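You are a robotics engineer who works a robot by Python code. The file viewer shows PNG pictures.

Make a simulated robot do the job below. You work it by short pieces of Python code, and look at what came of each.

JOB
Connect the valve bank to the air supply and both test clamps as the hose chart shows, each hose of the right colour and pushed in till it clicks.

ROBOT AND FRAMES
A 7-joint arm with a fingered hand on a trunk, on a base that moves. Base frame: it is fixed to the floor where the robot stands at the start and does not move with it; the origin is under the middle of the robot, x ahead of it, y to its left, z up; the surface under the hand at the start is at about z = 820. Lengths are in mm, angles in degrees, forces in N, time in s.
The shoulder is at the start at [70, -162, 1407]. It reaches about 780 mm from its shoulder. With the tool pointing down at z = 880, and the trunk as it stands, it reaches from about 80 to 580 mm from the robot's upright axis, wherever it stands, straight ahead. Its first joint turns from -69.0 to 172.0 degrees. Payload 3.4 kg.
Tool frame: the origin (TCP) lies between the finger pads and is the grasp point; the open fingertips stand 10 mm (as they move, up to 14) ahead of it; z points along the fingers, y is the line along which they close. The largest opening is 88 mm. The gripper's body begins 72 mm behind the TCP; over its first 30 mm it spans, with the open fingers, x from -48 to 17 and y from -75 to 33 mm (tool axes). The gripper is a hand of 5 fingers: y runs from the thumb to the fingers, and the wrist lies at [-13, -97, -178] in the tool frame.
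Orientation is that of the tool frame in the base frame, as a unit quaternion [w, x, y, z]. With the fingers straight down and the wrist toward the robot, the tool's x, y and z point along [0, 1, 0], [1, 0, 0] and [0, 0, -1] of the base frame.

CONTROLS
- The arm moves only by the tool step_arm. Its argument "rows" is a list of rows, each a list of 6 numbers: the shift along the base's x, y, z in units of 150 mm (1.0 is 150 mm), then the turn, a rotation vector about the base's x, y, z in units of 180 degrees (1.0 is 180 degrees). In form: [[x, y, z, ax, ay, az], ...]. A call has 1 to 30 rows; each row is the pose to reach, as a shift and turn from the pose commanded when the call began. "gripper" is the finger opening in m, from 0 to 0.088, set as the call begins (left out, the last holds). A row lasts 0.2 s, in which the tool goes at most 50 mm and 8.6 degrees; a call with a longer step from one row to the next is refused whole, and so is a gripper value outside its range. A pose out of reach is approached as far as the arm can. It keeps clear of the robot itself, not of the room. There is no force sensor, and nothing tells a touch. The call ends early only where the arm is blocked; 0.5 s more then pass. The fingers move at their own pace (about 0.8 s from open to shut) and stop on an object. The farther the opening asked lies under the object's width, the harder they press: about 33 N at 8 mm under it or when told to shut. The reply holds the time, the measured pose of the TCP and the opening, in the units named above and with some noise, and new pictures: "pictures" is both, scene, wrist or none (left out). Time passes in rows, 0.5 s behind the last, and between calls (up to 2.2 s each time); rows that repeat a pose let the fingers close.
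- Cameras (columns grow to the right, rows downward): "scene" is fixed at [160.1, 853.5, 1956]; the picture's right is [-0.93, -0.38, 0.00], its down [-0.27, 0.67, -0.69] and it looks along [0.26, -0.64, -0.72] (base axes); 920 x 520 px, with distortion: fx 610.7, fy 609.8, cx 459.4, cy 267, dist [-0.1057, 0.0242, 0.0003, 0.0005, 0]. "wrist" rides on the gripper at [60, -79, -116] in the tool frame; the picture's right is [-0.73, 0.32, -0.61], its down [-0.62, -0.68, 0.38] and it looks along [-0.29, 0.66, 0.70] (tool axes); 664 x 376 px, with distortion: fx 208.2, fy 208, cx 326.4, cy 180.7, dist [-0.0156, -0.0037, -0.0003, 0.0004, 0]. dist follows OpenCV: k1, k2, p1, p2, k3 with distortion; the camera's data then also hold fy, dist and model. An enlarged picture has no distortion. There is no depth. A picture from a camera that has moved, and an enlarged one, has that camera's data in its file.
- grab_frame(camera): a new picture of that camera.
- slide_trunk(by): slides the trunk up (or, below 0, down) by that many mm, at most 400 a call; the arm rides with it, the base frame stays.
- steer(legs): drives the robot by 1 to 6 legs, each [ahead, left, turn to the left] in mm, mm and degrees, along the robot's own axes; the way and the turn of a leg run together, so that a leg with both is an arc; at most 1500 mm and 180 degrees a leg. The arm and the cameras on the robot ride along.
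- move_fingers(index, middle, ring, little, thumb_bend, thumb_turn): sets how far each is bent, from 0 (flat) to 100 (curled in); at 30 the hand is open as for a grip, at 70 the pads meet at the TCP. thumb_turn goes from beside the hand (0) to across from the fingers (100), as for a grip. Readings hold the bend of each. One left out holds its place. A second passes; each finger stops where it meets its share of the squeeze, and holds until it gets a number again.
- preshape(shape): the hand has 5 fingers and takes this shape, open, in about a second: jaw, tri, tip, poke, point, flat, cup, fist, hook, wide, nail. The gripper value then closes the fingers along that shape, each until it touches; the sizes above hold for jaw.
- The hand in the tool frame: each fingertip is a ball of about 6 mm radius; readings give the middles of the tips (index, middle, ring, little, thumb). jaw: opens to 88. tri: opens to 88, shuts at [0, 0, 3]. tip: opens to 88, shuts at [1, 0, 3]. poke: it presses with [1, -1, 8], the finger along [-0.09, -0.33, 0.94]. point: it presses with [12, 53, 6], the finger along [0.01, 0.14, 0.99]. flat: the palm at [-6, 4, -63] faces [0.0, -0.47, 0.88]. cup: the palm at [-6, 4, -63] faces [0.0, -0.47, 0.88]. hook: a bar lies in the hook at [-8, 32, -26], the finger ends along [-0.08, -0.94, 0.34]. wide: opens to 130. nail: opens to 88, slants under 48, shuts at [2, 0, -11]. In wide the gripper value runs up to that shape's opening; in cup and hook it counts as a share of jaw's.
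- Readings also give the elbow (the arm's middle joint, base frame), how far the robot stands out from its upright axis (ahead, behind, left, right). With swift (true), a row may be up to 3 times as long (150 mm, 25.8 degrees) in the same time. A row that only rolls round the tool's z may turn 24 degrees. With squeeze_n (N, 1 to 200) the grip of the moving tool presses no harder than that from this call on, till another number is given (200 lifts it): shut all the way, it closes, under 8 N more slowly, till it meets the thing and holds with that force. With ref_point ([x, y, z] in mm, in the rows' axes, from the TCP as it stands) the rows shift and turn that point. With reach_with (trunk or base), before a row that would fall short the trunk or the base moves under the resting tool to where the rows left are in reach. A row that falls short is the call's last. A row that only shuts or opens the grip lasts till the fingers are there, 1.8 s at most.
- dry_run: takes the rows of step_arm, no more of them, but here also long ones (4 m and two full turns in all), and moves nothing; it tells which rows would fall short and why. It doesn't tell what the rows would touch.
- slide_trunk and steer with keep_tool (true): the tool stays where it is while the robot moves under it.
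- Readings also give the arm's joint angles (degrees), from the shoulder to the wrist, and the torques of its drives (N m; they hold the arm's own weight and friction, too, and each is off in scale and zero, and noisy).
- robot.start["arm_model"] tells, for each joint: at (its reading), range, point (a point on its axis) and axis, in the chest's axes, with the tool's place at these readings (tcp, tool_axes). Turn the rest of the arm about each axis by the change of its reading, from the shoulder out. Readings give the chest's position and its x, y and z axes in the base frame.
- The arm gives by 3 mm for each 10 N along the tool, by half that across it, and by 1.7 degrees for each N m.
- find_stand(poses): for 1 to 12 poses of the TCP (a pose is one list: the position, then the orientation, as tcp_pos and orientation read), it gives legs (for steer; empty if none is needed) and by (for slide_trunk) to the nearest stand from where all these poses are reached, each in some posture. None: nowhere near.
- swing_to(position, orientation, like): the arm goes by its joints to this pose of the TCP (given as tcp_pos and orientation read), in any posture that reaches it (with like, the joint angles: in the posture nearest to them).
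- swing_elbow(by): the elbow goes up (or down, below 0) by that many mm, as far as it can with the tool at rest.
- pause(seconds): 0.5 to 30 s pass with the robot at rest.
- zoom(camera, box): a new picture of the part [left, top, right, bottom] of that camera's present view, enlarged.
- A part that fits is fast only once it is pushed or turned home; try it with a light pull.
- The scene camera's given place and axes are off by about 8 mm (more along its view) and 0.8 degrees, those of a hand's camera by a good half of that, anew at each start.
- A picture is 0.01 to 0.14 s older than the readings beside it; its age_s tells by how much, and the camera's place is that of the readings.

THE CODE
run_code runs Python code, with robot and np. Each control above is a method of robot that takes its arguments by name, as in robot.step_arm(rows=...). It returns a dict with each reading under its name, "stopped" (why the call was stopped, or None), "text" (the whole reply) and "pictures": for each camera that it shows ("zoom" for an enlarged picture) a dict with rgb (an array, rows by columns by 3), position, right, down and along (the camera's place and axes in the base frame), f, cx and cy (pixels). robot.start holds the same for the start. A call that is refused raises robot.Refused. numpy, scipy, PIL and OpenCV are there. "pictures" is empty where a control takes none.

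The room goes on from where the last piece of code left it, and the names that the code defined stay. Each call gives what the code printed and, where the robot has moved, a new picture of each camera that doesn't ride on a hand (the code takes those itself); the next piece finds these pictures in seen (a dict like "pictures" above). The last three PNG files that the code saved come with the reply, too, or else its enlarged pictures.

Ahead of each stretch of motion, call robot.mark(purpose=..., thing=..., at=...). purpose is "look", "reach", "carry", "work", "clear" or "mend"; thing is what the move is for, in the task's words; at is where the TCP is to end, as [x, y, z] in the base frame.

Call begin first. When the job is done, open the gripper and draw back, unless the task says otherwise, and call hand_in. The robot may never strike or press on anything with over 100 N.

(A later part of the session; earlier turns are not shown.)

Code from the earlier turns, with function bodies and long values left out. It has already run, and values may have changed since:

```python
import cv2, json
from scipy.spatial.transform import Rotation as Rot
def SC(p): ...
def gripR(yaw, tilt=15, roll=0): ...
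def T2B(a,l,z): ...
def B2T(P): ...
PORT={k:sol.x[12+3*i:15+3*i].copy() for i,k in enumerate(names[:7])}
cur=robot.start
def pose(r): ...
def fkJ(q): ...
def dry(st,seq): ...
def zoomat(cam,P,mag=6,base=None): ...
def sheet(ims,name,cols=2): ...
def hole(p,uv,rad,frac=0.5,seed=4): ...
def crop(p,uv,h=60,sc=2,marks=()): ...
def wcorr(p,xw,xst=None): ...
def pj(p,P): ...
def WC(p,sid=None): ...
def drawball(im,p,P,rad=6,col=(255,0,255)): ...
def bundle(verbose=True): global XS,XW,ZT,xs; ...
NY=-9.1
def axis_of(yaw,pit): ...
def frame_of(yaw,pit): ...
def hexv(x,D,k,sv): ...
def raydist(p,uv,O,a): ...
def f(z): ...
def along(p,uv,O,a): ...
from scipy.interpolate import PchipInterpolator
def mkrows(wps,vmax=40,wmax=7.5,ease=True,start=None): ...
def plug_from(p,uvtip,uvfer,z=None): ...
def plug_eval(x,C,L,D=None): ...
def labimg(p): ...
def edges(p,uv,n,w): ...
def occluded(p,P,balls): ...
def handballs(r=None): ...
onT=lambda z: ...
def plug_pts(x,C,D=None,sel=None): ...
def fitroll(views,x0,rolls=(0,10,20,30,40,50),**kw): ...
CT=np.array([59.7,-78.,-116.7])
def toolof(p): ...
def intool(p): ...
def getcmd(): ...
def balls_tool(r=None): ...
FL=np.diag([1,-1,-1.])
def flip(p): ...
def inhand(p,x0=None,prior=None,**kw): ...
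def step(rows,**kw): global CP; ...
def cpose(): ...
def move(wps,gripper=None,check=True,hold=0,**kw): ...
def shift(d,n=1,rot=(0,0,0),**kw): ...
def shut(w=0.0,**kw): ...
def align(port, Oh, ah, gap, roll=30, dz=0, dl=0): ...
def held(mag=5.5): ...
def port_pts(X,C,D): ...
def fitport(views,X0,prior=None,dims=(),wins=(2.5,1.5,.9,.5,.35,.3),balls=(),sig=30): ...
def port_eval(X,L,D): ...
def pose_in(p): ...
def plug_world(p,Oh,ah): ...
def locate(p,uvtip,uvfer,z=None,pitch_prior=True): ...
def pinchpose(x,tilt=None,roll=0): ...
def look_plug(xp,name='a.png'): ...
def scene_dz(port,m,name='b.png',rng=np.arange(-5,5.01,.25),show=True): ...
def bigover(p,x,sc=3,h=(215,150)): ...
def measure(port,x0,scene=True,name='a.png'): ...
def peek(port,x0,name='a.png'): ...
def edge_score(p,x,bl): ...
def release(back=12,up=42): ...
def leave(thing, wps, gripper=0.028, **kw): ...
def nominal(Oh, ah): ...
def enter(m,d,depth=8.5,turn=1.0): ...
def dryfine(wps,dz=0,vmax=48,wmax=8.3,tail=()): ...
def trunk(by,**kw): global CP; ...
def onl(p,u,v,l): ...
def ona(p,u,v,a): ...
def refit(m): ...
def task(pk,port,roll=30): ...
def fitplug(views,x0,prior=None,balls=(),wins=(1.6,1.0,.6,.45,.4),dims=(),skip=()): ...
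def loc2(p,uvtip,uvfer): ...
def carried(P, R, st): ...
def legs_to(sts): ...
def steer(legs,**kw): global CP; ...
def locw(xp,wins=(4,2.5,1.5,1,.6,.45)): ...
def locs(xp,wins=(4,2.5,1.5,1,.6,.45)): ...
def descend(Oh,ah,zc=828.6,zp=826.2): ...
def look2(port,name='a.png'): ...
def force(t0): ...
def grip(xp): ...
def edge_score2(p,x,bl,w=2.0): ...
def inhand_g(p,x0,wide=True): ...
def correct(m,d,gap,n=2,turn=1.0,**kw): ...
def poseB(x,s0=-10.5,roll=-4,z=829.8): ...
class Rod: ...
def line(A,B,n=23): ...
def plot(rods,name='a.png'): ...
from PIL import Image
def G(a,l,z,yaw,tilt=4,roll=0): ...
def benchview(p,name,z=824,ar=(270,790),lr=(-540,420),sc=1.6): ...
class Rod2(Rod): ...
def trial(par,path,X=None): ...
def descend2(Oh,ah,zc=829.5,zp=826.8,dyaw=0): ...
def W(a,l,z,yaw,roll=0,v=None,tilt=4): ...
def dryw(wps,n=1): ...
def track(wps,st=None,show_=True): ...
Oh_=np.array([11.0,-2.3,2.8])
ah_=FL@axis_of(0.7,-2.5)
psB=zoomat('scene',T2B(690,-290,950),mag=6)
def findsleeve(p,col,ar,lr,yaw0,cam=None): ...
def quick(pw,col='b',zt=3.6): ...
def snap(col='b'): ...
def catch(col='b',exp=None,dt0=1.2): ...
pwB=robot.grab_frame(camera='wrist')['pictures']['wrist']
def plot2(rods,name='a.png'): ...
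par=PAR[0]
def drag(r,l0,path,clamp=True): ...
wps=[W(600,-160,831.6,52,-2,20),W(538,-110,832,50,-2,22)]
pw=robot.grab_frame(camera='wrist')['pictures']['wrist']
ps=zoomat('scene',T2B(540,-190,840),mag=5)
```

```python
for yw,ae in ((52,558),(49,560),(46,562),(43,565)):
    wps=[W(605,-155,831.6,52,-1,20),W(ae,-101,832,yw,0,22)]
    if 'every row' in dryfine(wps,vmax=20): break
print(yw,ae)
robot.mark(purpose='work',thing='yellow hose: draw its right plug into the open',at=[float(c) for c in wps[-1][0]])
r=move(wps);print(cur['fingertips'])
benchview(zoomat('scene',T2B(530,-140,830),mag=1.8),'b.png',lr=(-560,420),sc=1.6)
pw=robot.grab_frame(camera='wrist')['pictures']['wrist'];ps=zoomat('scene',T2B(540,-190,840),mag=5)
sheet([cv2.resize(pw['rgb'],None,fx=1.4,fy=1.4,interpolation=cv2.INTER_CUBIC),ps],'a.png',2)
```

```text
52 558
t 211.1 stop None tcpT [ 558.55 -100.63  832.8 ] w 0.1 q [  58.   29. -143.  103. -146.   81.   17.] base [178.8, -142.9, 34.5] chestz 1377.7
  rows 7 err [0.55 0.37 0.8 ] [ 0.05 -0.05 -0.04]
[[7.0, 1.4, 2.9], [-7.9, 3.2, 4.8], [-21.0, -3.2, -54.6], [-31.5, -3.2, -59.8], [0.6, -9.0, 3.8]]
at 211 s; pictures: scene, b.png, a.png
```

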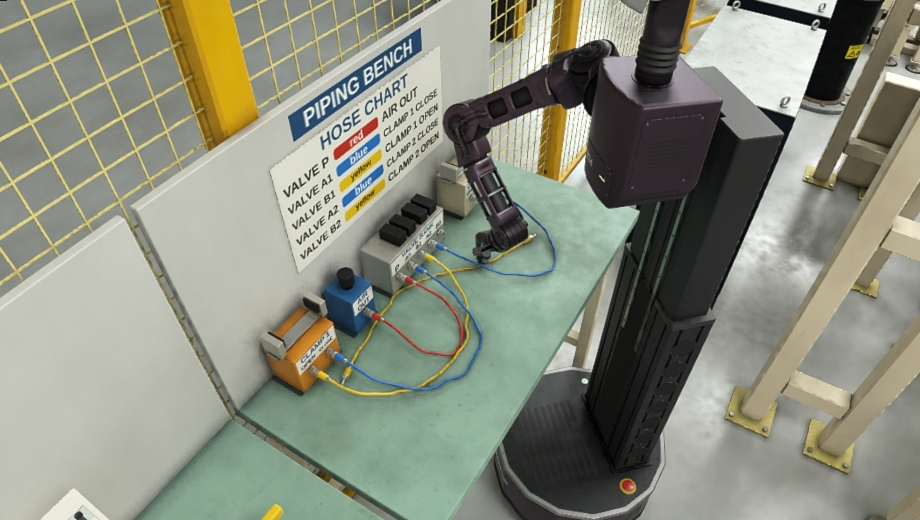

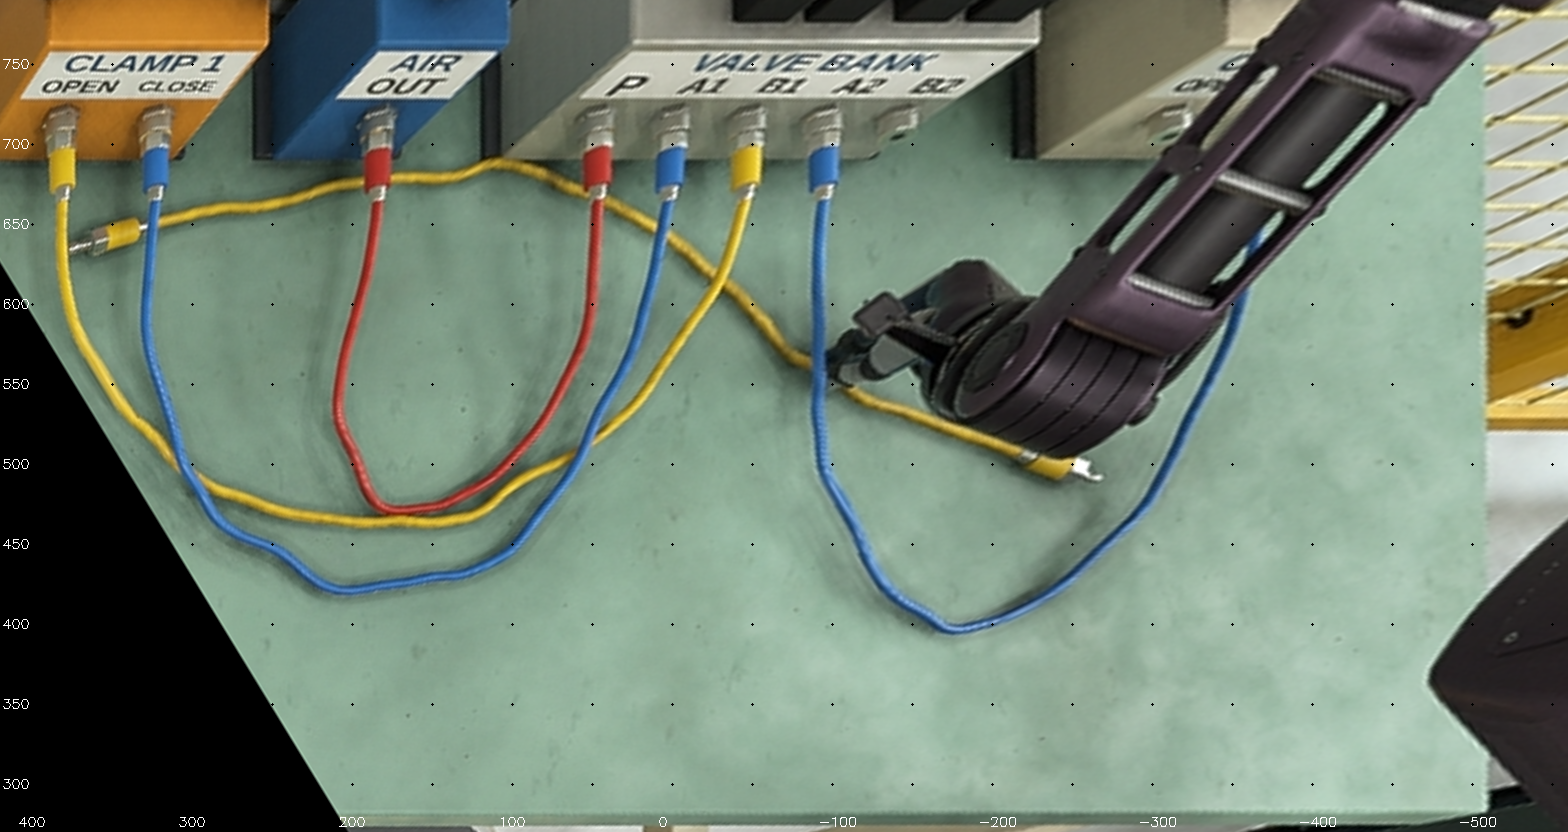

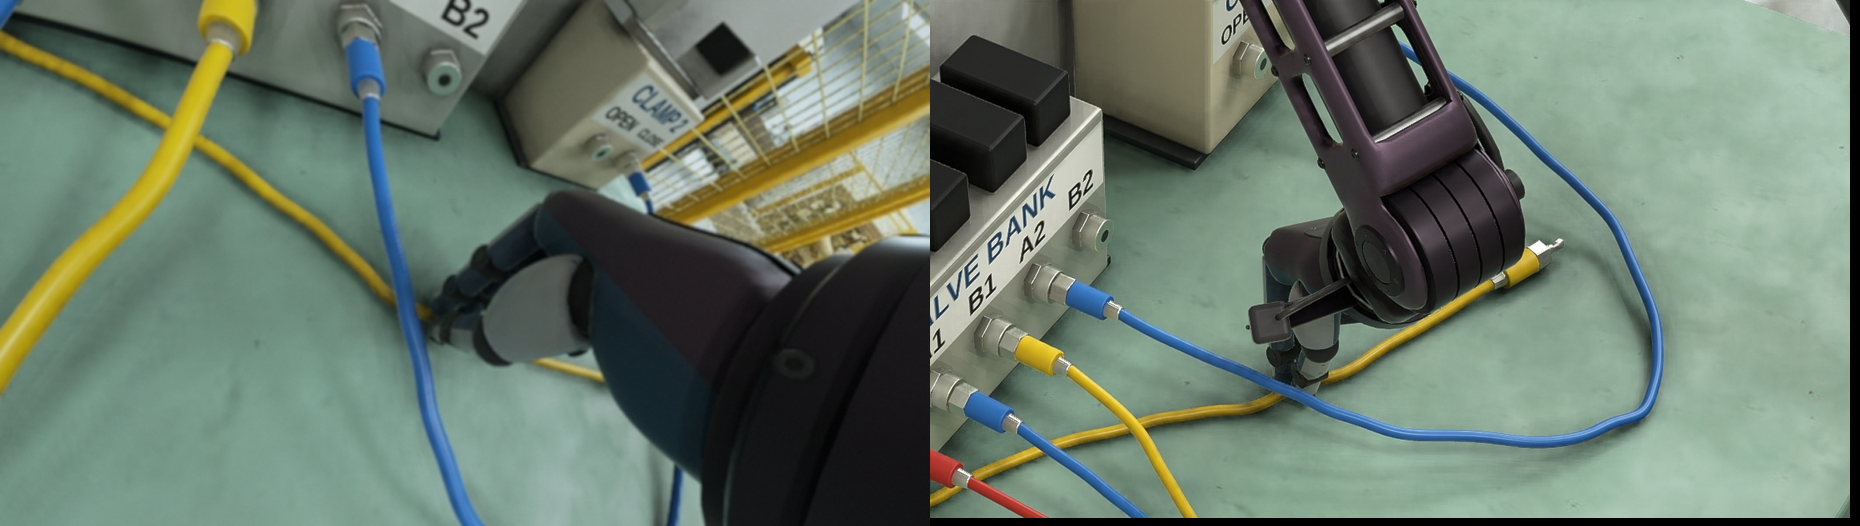

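```python
P0,Rn=cpose();xp=np.r_[T2B(490,-250,826.8),-120+NY,0,0];WANT=np.array([10.5,-0.7,3.6]);Pg,Rg=pinchpose(xp)
up=[(P0+[0,0,2],Rn,3),(P0+T2B(2,-8,24),gripR(NY+48,4,0),14)]
wps=[W(550,-150,875,10),W(520,-215,875,-60),(Pg+[0,0,26],Rg)]
t=dryw(up+wps);print(t)
if 'every row' in t:
    robot.mark(purpose='clear',thing='yellow hose',at=[float(c) for c in up[-1][0]])
    move(up,gripper=0.028,check=False)
    robot.mark(purpose='reach',thing='right plug of the yellow hose',at=[float(c) for c in Pg])
    r=move(wps,wmax=8.2)
    pw=zoomat('wrist',xp[:3],mag=3);ps=zoomat('scene',xp[:3],mag=6)
    sheet([cv2.resize(pw['rgb'],None,fx=1.4,fy=1.4,interpolation=cv2.INTER_CUBIC),ps],'a.png',2)
    benchview(zoomat('scene',T2B(530,-140,830),mag=1.8),'b.png',lr=(-560,420),sc=1.6);
```

```text
every row is in reach
t 212.3 stop None tcpT [ 560.81 -109.08  855.5 ] w 27.5 q [  64.   30. -146.  109. -142.   81.   22.] base [178.8, -142.9, 34.5] chestz 1377.3
  rows 3 err [ 0.81 -0.08 -0.5 ] [0.   0.11 0.15]
t 217.5 stop None tcpT [ 495.31 -238.87  855.5 ] w 28.3 q [  33.   74. -110.   97.  -50.   27.   49.] base [178.8, -142.9, 34.5] chestz 1377.2
  rows 23 err [ 0.56  1.49 -0.16] [ 0.28  0.19 -0.45]
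at 217 s; pictures: scene, a.png, b.png
```

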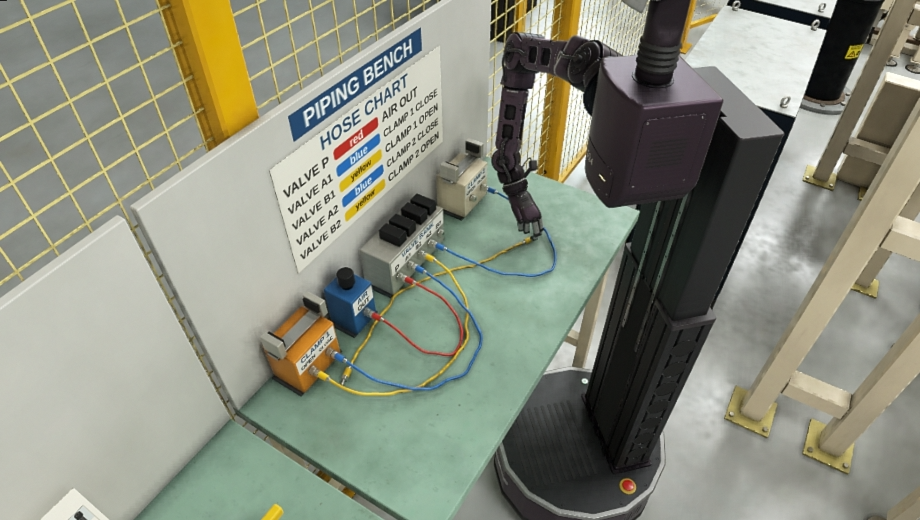

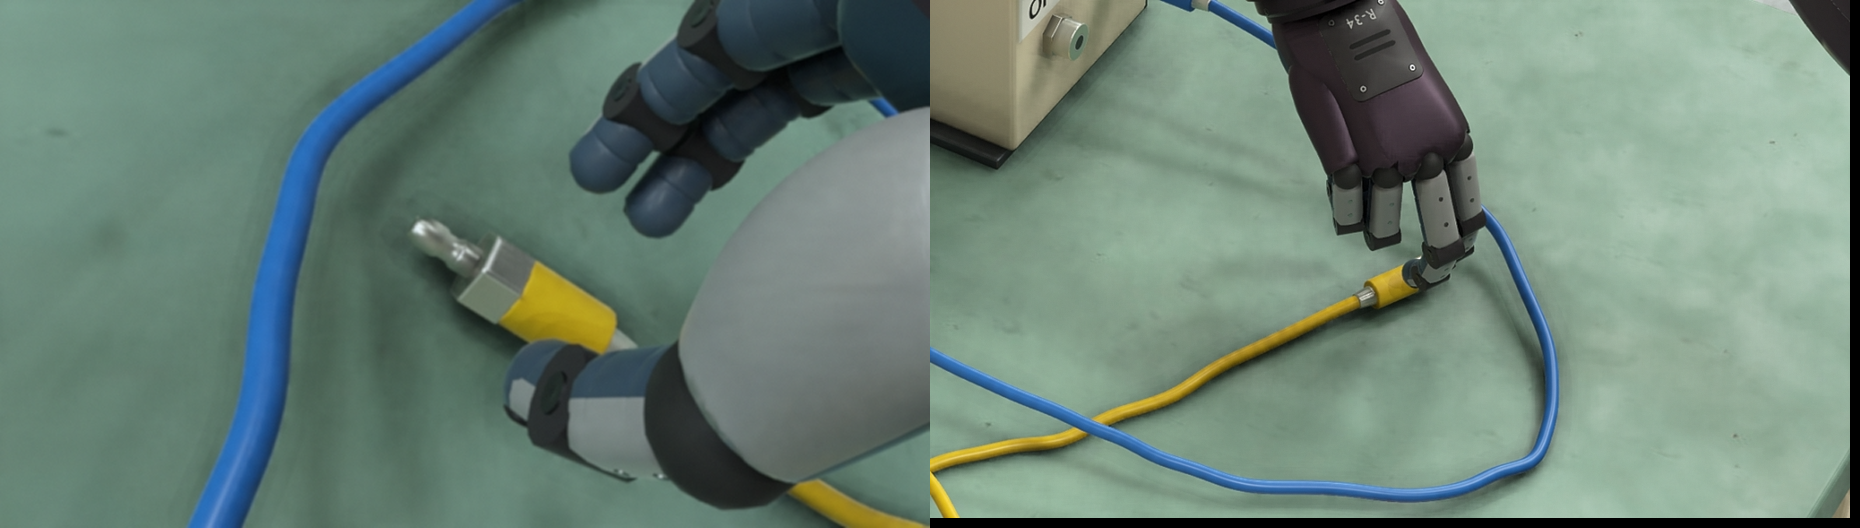

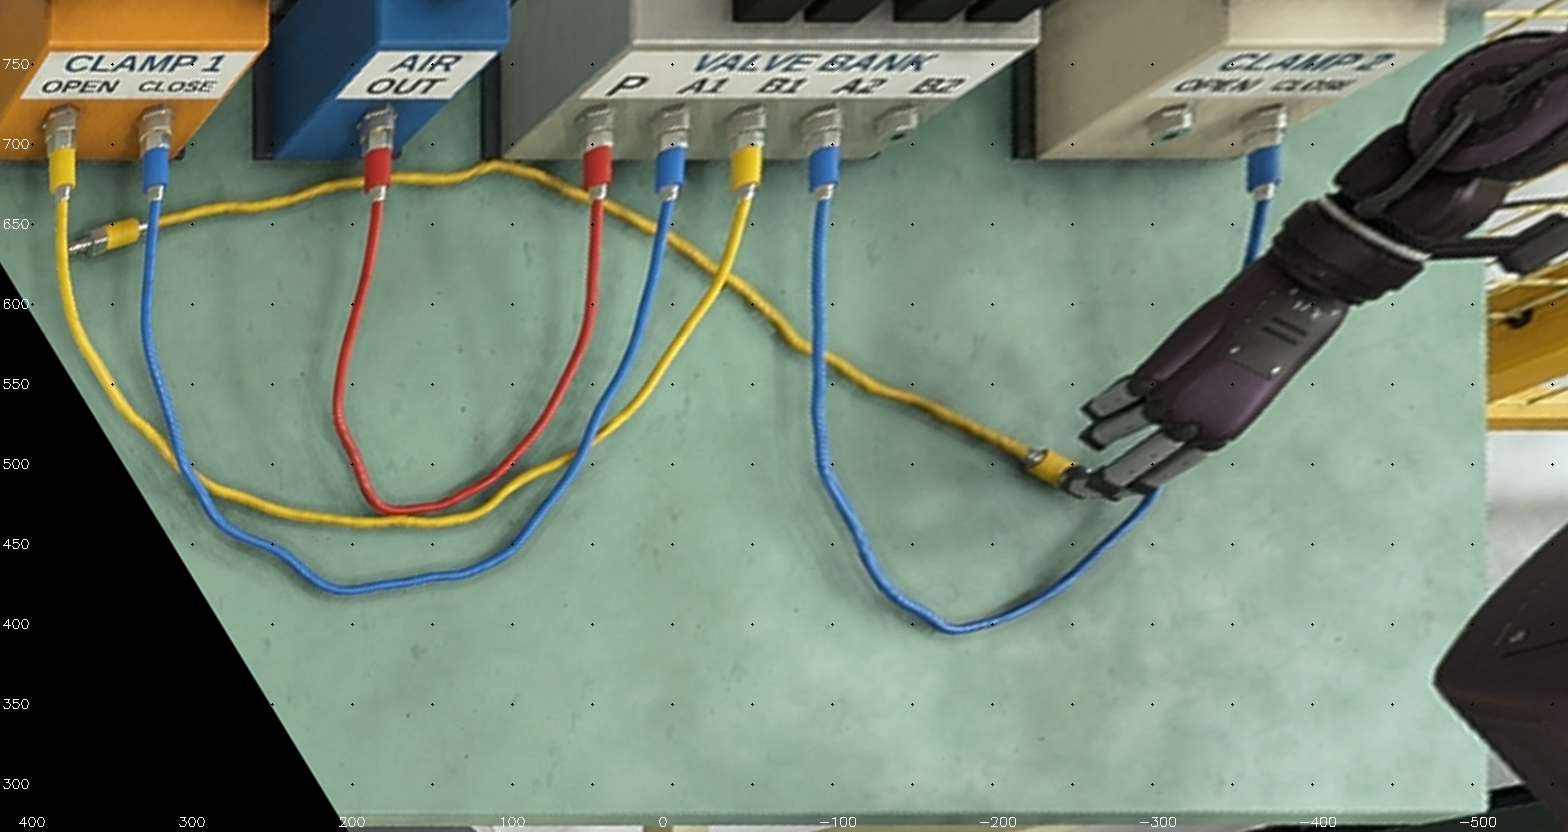

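```python
w_=WC(pw);O_,yaw_,L_=plug_from(w_,(418/1.4,228/1.4),(640/1.4,358/1.4));print(B2T(O_),yaw_-NY,L_)
o=locw(np.r_[O_,yaw_,0,0],wins=(3,2,1.2,.7,.5));xp=o[0].copy();print('bench yaw',xp[3]-NY)
o,Oh,ah=look_plug(xp,'b.png')
P,R=pose(cur)
if o[2]<40 and np.linalg.norm((P+R@Oh-xp[:3])[:2])<2.5:
    descend2(Oh,ah,zc=829.7)
    P,R=pose(cur);pw=held();at=FL@R.T@axis_of(xp[3],0)
    o,Oh,ah=inhand(pw,np.r_[FL@WANT,np.degrees(np.arctan2(at[1],at[0])),np.degrees(np.arcsin(at[2])),xp[5]]);sheet(o[4]+[pw],'a.png',2);print(quick(pw,'y')[:3])
```

```text
[ 492.65 -240.95  827.2 ] -116.70158516268454 53.21187927593037
wrist [ 492.68 -242.68  827.19] [-127.72    0.22   62.1 ] cost 11.2
bench yaw -118.62089686637432
in tool: origin [ 0.7   4.24 32.17] tip [23.58  3.82 34.51] yaw/pitch/roll [ 1.05 -5.85 59.03] cost 17.6 sd [0.17 0.21 0.38 0.25 0.42 0.82]
  world [ 491.63 -240.34  823.25] axis [-0.62 -0.78 -0.03] by cmd [ 489.55 -240.67  823.62]
at 217 s; pictures: b.png
```

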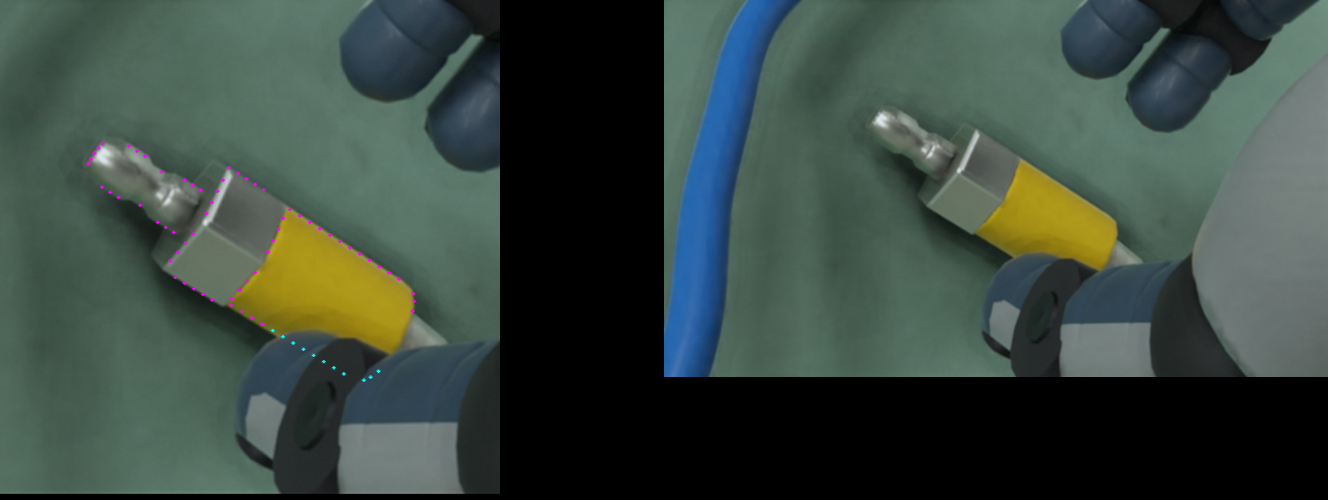

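```python
descend2(Oh,ah,zc=829.6)
P,R=pose(cur);pw=held();at=FL@R.T@axis_of(xp[3],0)
o,Oh,ah=inhand(pw,np.r_[FL@WANT,np.degrees(np.arctan2(at[1],at[0])),np.degrees(np.arcsin(at[2])),xp[5]]);sheet(o[4]+[pw],'a.png',2);print(quick(pw,'y')[:3])
```

```text
down by [  0.4    7.63 -26.06] turn 1.0
t 218.4 stop None tcpT [ 493.87 -229.88  830.7 ] w 28.4 q [  30.   69. -108.   90.  -48.   28.   46.] base [178.8, -142.9, 34.5] chestz 1377.3
[1.77, 7.85, 1.21, 0.97, 0.16, 0.09, -0.16]
in tool: origin [11.02 -2.09  3.91] tip [33.98 -2.53  5.09] yaw/pitch/roll [ 1.09 -2.96  1.2 ] cost 10.2 sd [0.08 0.1  0.17 0.15 0.23 0.56]
(array([-2.27, -0.99]), -10.24147669548133, np.float64(325.25))
at 218 s; pictures: scene, a.png
```

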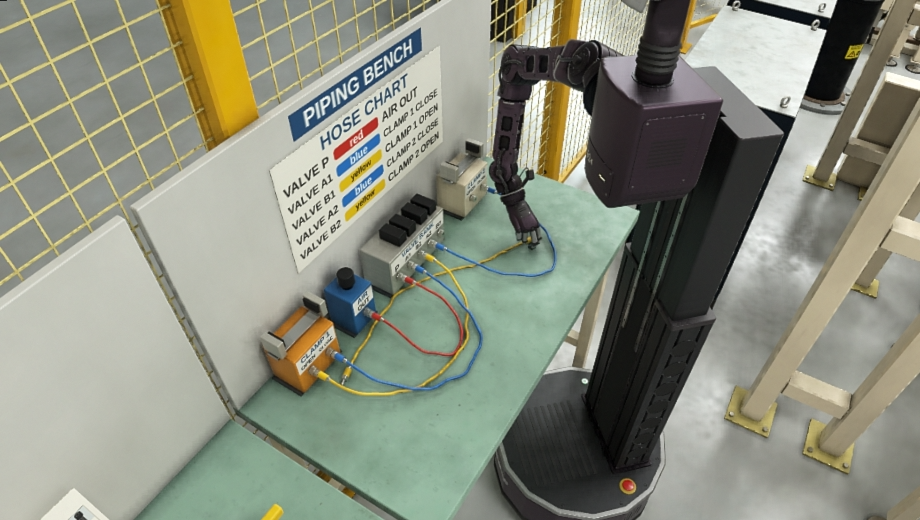

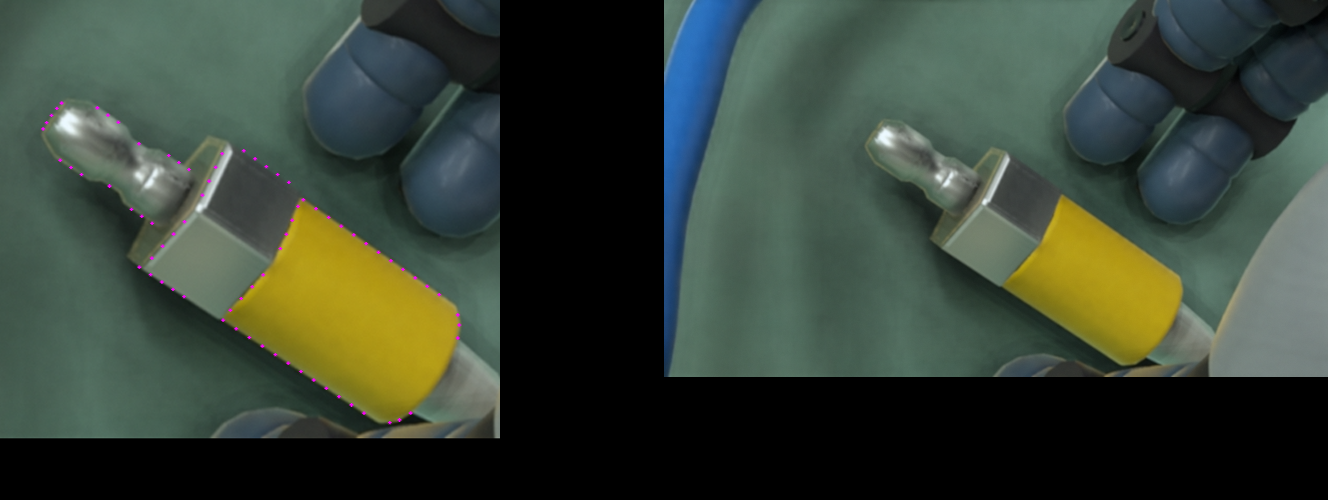

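```python
o,Oh,ah=grip(xp)
psJ=zoomat('scene',T2B(715,-250,950),mag=6);im=cv2.resize(psJ['rgb'],None,fx=2,fy=2,interpolation=cv2.INTER_CUBIC);Image.fromarray(im).save('b.png')
```

```text
t 219.7 stop None tcpT [ 495.19 -232.41  831.1 ] w 8.7 q [  30.   69. -108.   90.  -48.   28.   46.] base [178.8, -142.9, 34.5] chestz 1377.2
[65.0, 66.0, 96.0, 97.0, 66.0, 100.0] [[7.5, 11.6, 3.2], [-6.9, 10.4, 3.4], [-20.7, -6.2, -48.5], [-31.1, -6.5, -52.9], [0.4, -11.5, 3.5]]
in hand: origin [11.09  0.24  3.79] tip [34.04  0.84  5.06] yaw/pitch/roll [-1.49 -3.17 63.18] score 4.33 at pinch [ 0.   -0.05  3.18] tips z [3.2 3.4 3.5]
at 220 s; pictures: scene, a.png, b.png
```

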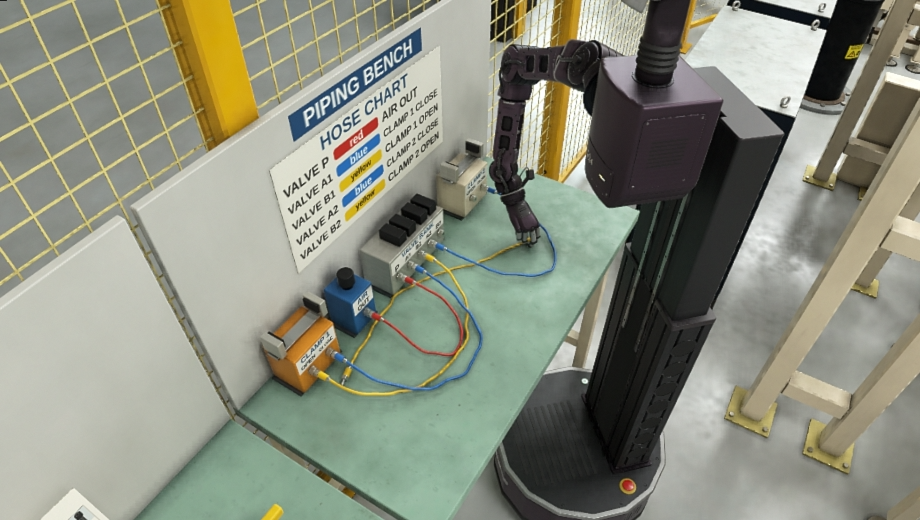

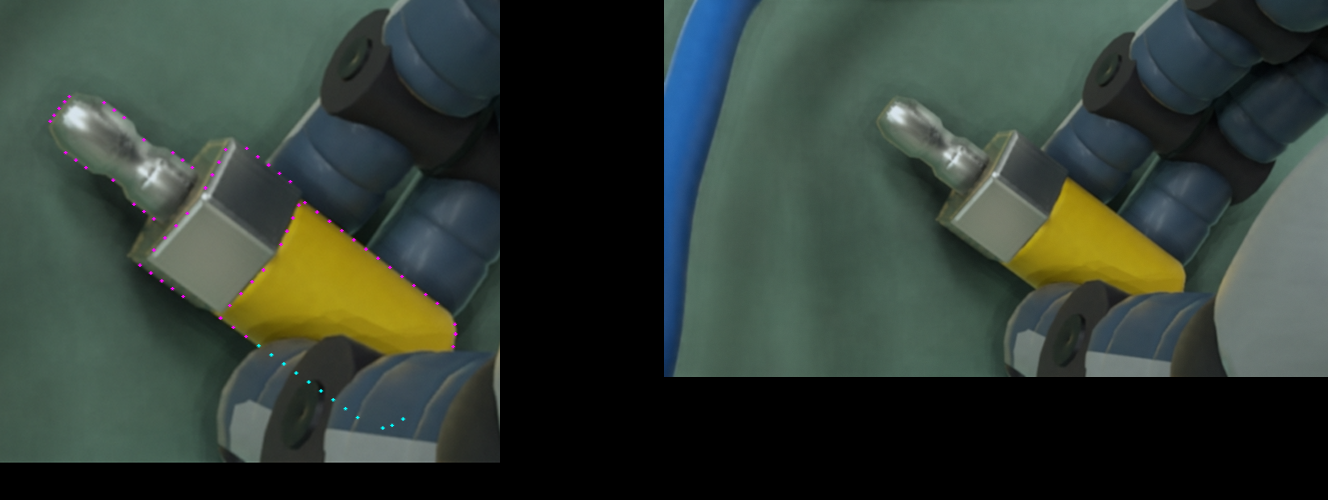

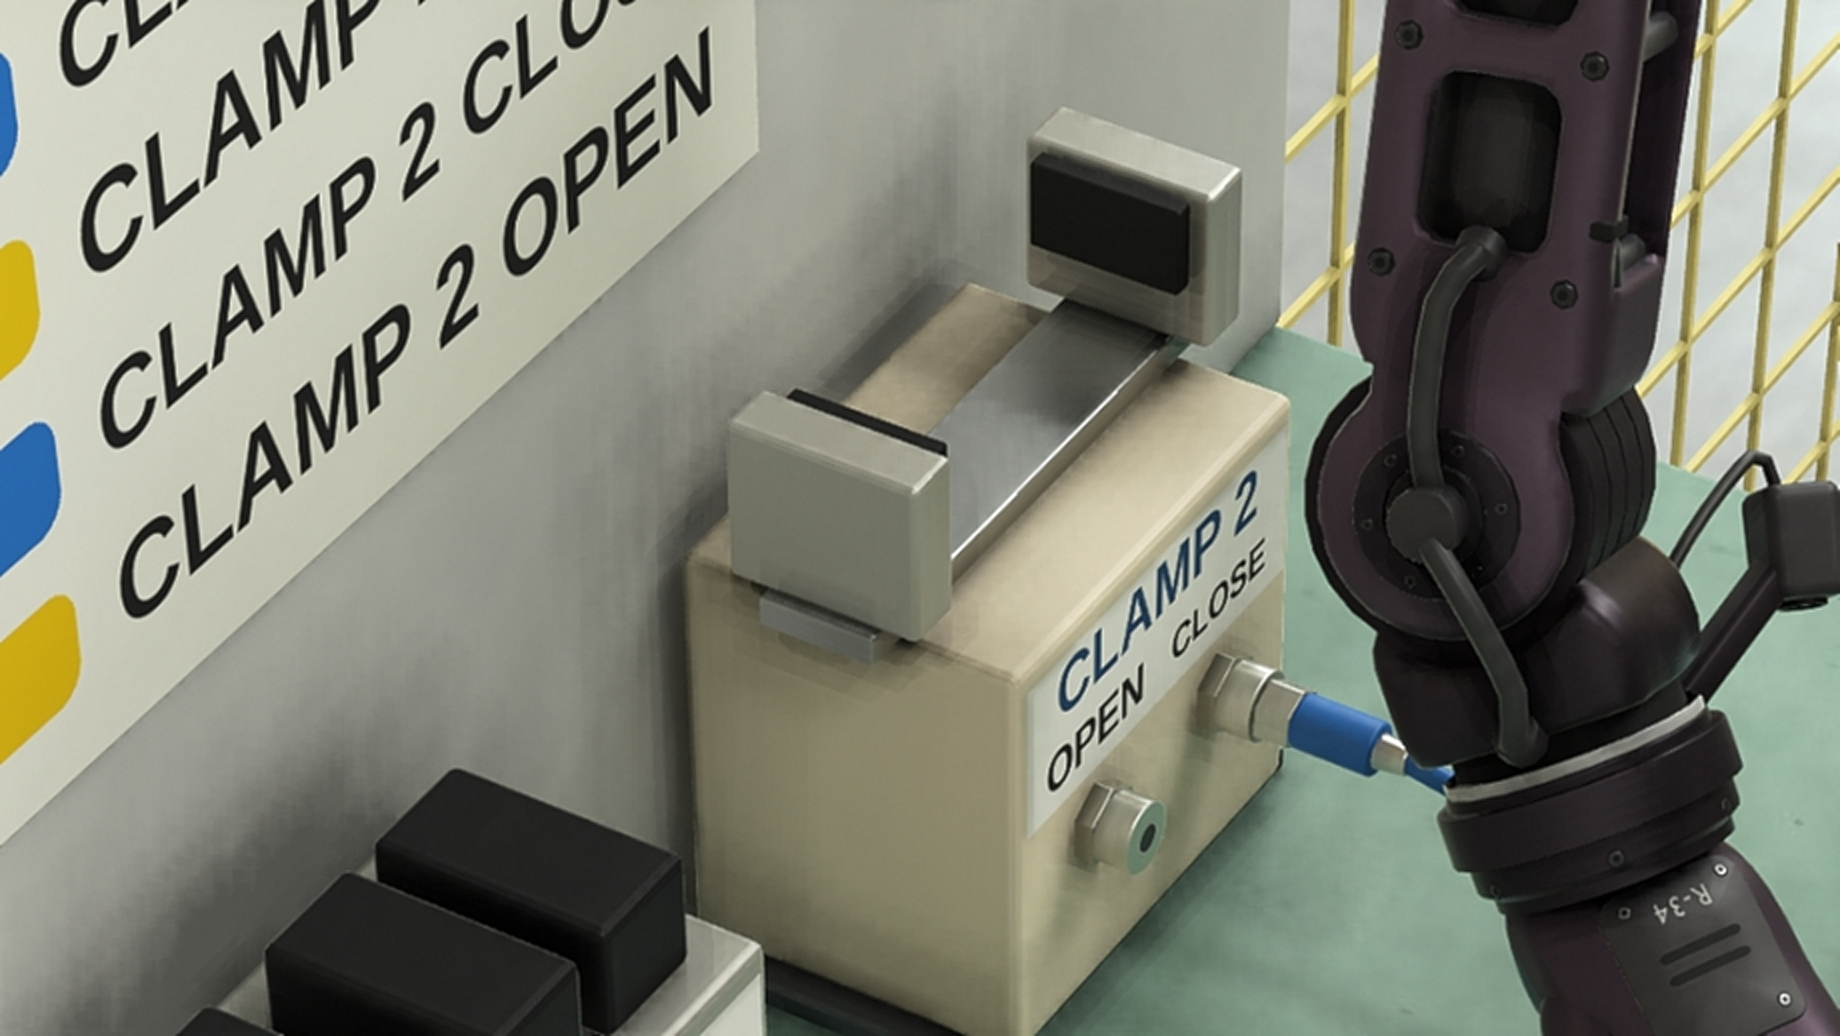

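```python
from scipy.optimize import least_squares
S_=SC(psJ);lc=(B2T(PORT['C2O'])[1]+B2T(PORT['C2C'])[1])/2
def rs(z):
    a0,a1,w,w2,zt=z
    pts=[(a0,lc+w,zt),(a0,lc+w2,zt),(a1,lc+w,zt),(a1,lc+w2,zt),(a0,lc-w,zt),(a0,lc-w2,zt),(a1,lc-w,zt)]
    uv=np.array([(912,490),(948,458),(728,422),(765,392),(1242,168),(1208,198),(1062,107)])/2
    ex=pj(S_,np.array([T2B(*p) for p in pts]))-uv
    return np.r_[ex.ravel(),((a0+a1)/2-AC)*2]
def rb(z):
    a1,w,zt=z;pts=[(688.5,lc+w,zt),(a1,lc+w,zt),(688.5,lc-w,zt),(a1,lc-w,zt)]
    return (pj(S_,np.array([T2B(*p) for p in pts]))-np.array([(1017,682),(688,558),(1292,398),(970,281)])/2).ravel()
b=least_squares(rb,[770,60,935]);print('body',b.x,np.abs(b.fun).max());AC=(688.5+b.x[0])/2
j=least_squares(rs,[705,755,70,55,990]);print('jaw a0,a1,w_out,w_in,top',j.x,np.abs(j.fun).max(),'l',lc+j.x[2:4])
# camera housing and stalk, drawn into the picture taken at CLAMP 2 CLOSE
Pt,Rt_=toolof(pwB) if False else (None,None)
Pt=T2B(652.2,-314.6,875.7);Rt_=Rot.from_rotvec(np.radians([0.42,2.64,0.58])).as_matrix()@align('C2C',Oh_,ah_,8)[1]
im=cv2.resize(psB['rgb'],None,fx=2,fy=2,interpolation=cv2.INTER_CUBIC);S2=SC(psB)
cr=np.array([-0.73,0.32,-0.61]);cd=np.array([-0.62,-0.68,0.38]);ca=np.array([-0.29,0.66,0.70])
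HOUS=np.array([CT+cr*x+cd*y+ca*z for x in(-10,10) for y in(-10,10) for z in(-24,0)])
for p in HOUS:
    u=pj(S2,Pt+Rt_@p)*2;cv2.circle(im,(int(u[0]),int(u[1])),3,(255,0,255),-1)
u=pj(S2,Pt+Rt_@CT)*2;cv2.circle(im,(int(u[0]),int(u[1])),4,(255,0,0),-1)
Image.fromarray(im[0:600,600:1500]).save('a.png')
for roll in (12,16,20,25,30):
    Pa,Ra=align('C2O',Oh,ah,-17,roll=roll);Hh=np.array([B2T(Pa+Ra@p) for p in HOUS]);print(roll,'lens',B2T(Pa+Ra@CT),'lowest',Hh[Hh[:,2].argmin()],'l range',Hh[:,1].min().round(),Hh[:,1].max().round())
```

```text
body [775.94  61.58 937.61] 0.8047814914733635
jaw a0,a1,w_out,w_in,top [708.82 756.5   71.09  56.93 988.43] 0.9604029998445185 l [-214.34 -228.5 ]
12 lens [ 707.15 -205.39 1012.33] lowest [ 708.53 -193.53 1004.81] l range -217.0 -181.0
16 lens [ 707.15 -215.06 1015.63] lowest [ 708.53 -202.7  1008.95] l range -227.0 -192.0
20 lens [ 707.15 -224.93 1018.24] lowest [ 708.53 -212.14 1012.44] l range -238.0 -203.0
25 lens [ 707.15 -237.49 1020.53] lowest [ 708.53 -224.24 1015.86] l range -251.0 -217.0
30 lens [ 707.15 -250.21 1021.71] lowest [ 708.53 -236.6  1018.22] l range -264.0 -231.0
at 220 s; pictures: a.png
```

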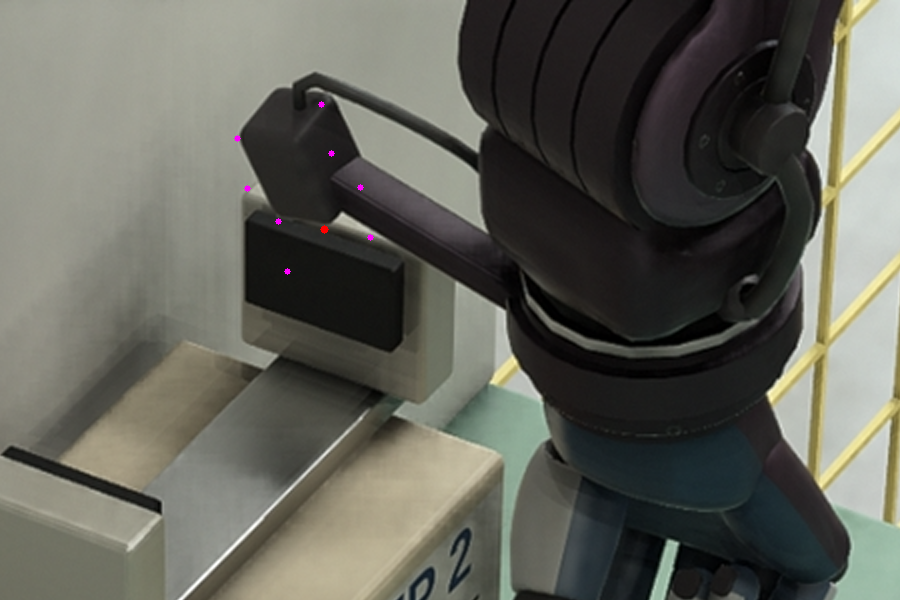

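```python
P0,Rn=cpose();Pa,Ra=align('C2O',Oh,FL@axis_of(-0.5,-2),8,roll=16,dl=-1,dz=-1);print(B2T(Pa))
ok=[]
for (a,l,z) in ((480,-750,930),(480,-770,930),(480,-790,930),(440,-750,950),(440,-770,960),(440,-750,1000),(460,-760,1000),(480,-740,1040)):
  s=''
  for yaw in (-50,-38,-25):
    for roll in (0,-6,-12):
        wps=[(P0+[0,0,45],Rn),W(505,-330,905,-100),W(520,-480,905,-76,-3),W((520+a)/2+10,-620,(905+z)/2,(yaw-70)/2,roll),W(a,l,z,yaw,roll)]
        back=[W(480,-610,925,-25,-2),W(510,-440,920,-14,10),W(555,-290,912,-4,16),(Pa,Ra)]
        s+=' %d/%d:%s'%(yaw,roll,'ok' if 'every row' in dryw(wps+back) else '--')
  print((a,l,z),s)
```

```text
[ 631.1  -259.19  877.85]
(480, -750, 930)  -50/0:-- -50/-6:-- -50/-12:-- -38/0:ok -38/-6:ok -38/-12:ok -25/0:ok -25/-6:ok -25/-12:ok
(480, -770, 930)  -50/0:-- -50/-6:-- -50/-12:-- -38/0:-- -38/-6:-- -38/-12:-- -25/0:-- -25/-6:ok -25/-12:ok
(480, -790, 930)  -50/0:-- -50/-6:-- -50/-12:-- -38/0:-- -38/-6:-- -38/-12:-- -25/0:-- -25/-6:-- -25/-12:--
(440, -750, 950)  -50/0:ok -50/-6:ok -50/-12:ok -38/0:ok -38/-6:ok -38/-12:ok -25/0:ok -25/-6:ok -25/-12:ok
(440, -770, 960)  -50/0:-- -50/-6:-- -50/-12:-- -38/0:ok -38/-6:ok -38/-12:ok -25/0:ok -25/-6:ok -25/-12:ok
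(440, -750, 1000)  -50/0:ok -50/-6:ok -50/-12:ok -38/0:-- -38/-6:ok -38/-12:ok -25/0:-- -25/-6:ok -25/-12:ok
(460, -760, 1000)  -50/0:ok -50/-6:ok -50/-12:ok -38/0:ok -38/-6:ok -38/-12:ok -25/0:-- -25/-6:-- -25/-12:ok
(480, -740, 1040)  -50/0:-- -50/-6:ok -50/-12:ok -38/0:ok -38/-6:-- -38/-12:ok -25/0:-- -25/-6:-- -25/-12:ok
at 220 s; pictures: scene
```

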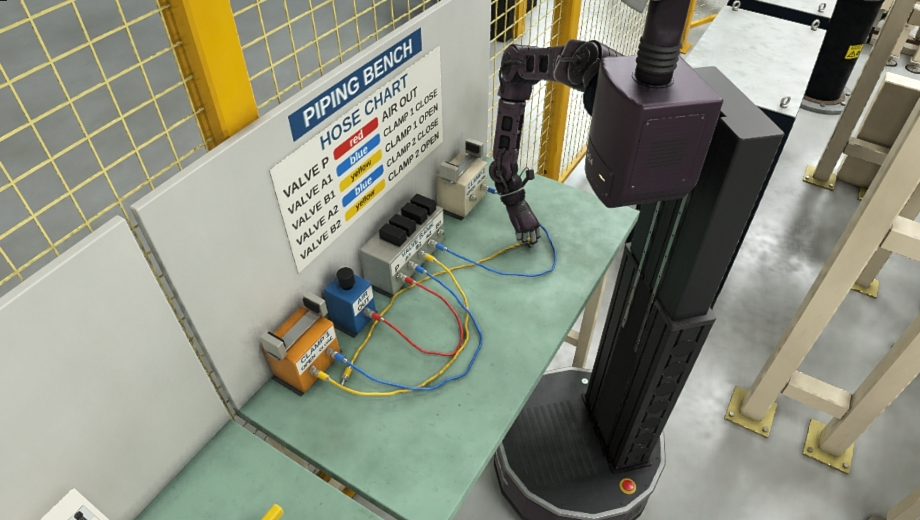

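```python
pts=np.array([(636,362),(655,310),(675,190),(684,105),(660,40),(615,-35),(565,-95),(535,-165),(490,-240)],float)
sl_=np.r_[0,np.cumsum(np.linalg.norm(np.diff(pts,axis=0),axis=1))];print(sl_[-1]);u=np.linspace(0,sl_[-1],23)
XY=np.c_[PchipInterpolator(sl_,pts)(u),np.zeros(23)]
r=Rod2(XY,EI=par[0],wp=par[1],mu=par[2]);X0=(r.X.copy(),r.N.copy());gs=[]
for end in ((460,-750,155,-42),(480,-735,110,-42)):
  for back in ([(480,-610,100,-25),(510,-440,95,-14),(555,-290,85,-4),(631,-259,50,0)],[(440,-610,100,-25),(450,-440,80,-14),(520,-275,70,-4),(631,-259,50,0)],[(520,-610,100,-25),(570,-440,95,-14),(590,-290,85,-4),(631,-259,50,0)]):
    g,r=trial(par,[(505,-330,80,-100),(520,-480,80,-76),(500,-620,115,-56),end]+back,X0);gs.append(g)
plot2(gs)
```

```text
660.970868802407
(4000000.0, 600, 0.7) [635. 283.  79.][605. 137.  79.][573. -17.  77.][ 535. -168.   75.][ 536. -168.   75.][ 540. -163.   30.][ 539. -161.   17.][ 538. -159.    5.]
(4000000.0, 600, 0.7) [635. 283.  79.][605. 137.  79.][573. -17.  77.][ 535. -168.   75.][ 536. -168.   75.][ 542. -164.   26.][ 541. -159.   -1.][ 540. -156.  -15.]
(4000000.0, 600, 0.7) [635. 283.  79.][605. 137.  79.][573. -17.  77.][ 535. -168.   75.][ 536. -168.   75.][ 538. -163.   36.][ 537. -161.   24.][ 536. -160.   16.]
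(4000000.0, 600, 0.7) [635. 283.  79.][605. 137.  79.][573. -17.  77.][ 545. -138.   76.][ 546. -138.   77.][ 551. -134.   38.][ 549. -131.   18.][ 548. -129.    8.]
(4000000.0, 600, 0.7) [635. 283.  79.][605. 137.  79.][573. -17.  77.][ 545. -138.   76.][ 546. -138.   77.][ 553. -135.   31.][ 552. -131.    8.][ 551. -128.   -8.]
(4000000.0, 600, 0.7) [635. 283.  79.][605. 137.  79.][573. -17.  77.][ 545. -138.   76.][ 546. -138.   77.][ 548. -133.   39.][ 547. -131.   26.][ 546. -130.   19.]
at 220 s; pictures: a.png
```

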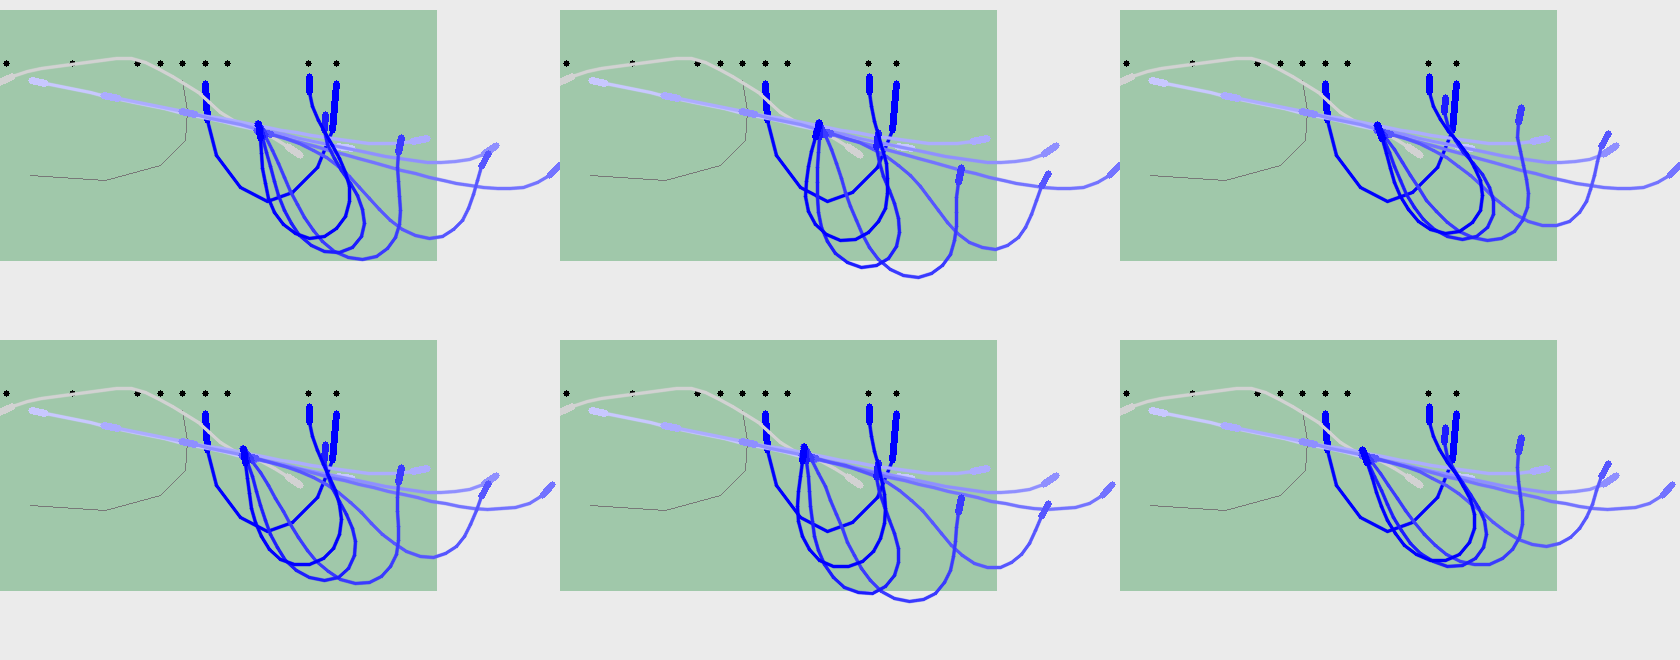

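```python
wps=[(P0+[0,0,16],Rn,12),(P0+T2B(0,-10,48),Rn,26),W(508,-340,897,-100,0,30),W(520,-480,905,-76,-3,28),W(500,-620,935,-56,-8,27),W(462,-748,975,-42,-8,25)]
back=[W(480,-610,925,-25,-2),W(510,-440,920,-14,10),W(555,-290,912,-4,16),(Pa,Ra)]
t=dryw(wps+back);print(t,dryfine(wps+back[:2]))
if 'every row' in t:
    robot.mark(purpose='carry',thing='yellow hose: out from under the others, to CLAMP 2 OPEN',at=[float(c) for c in Pa])
    r=move(wps)
    P,R=pose(cur);pw=held();o,Oh,ah=inhand_g(pw,o[0]);sheet(o[4]+[pw],'a.png',2)
    benchview(zoomat('scene',T2B(530,-140,830),mag=1.8),'b.png',lr=(-760,420),sc=1.4);
```

```text
every row is in reach every row is in reach /30
t 225.9 stop None tcpT [ 462.7  -747.22  975.4 ] w 7.7 q [ -29.   77. -106.   50.   -2.   21.  -86.] base [178.8, -142.9, 34.5] chestz 1379.2
  rows 25 err [0.7  0.78 0.4 ] [ 0.07 -0.11  0.11]
in hand: origin [10.99  0.71  3.97] tip [33.89  2.62  4.91] yaw/pitch/roll [-4.76 -2.34 65.24] score 4.49 at pinch [ 0.   -0.2   3.52] tips z [3.6 3.4 3.5]
at 226 s; pictures: scene, a.png, b.png
```

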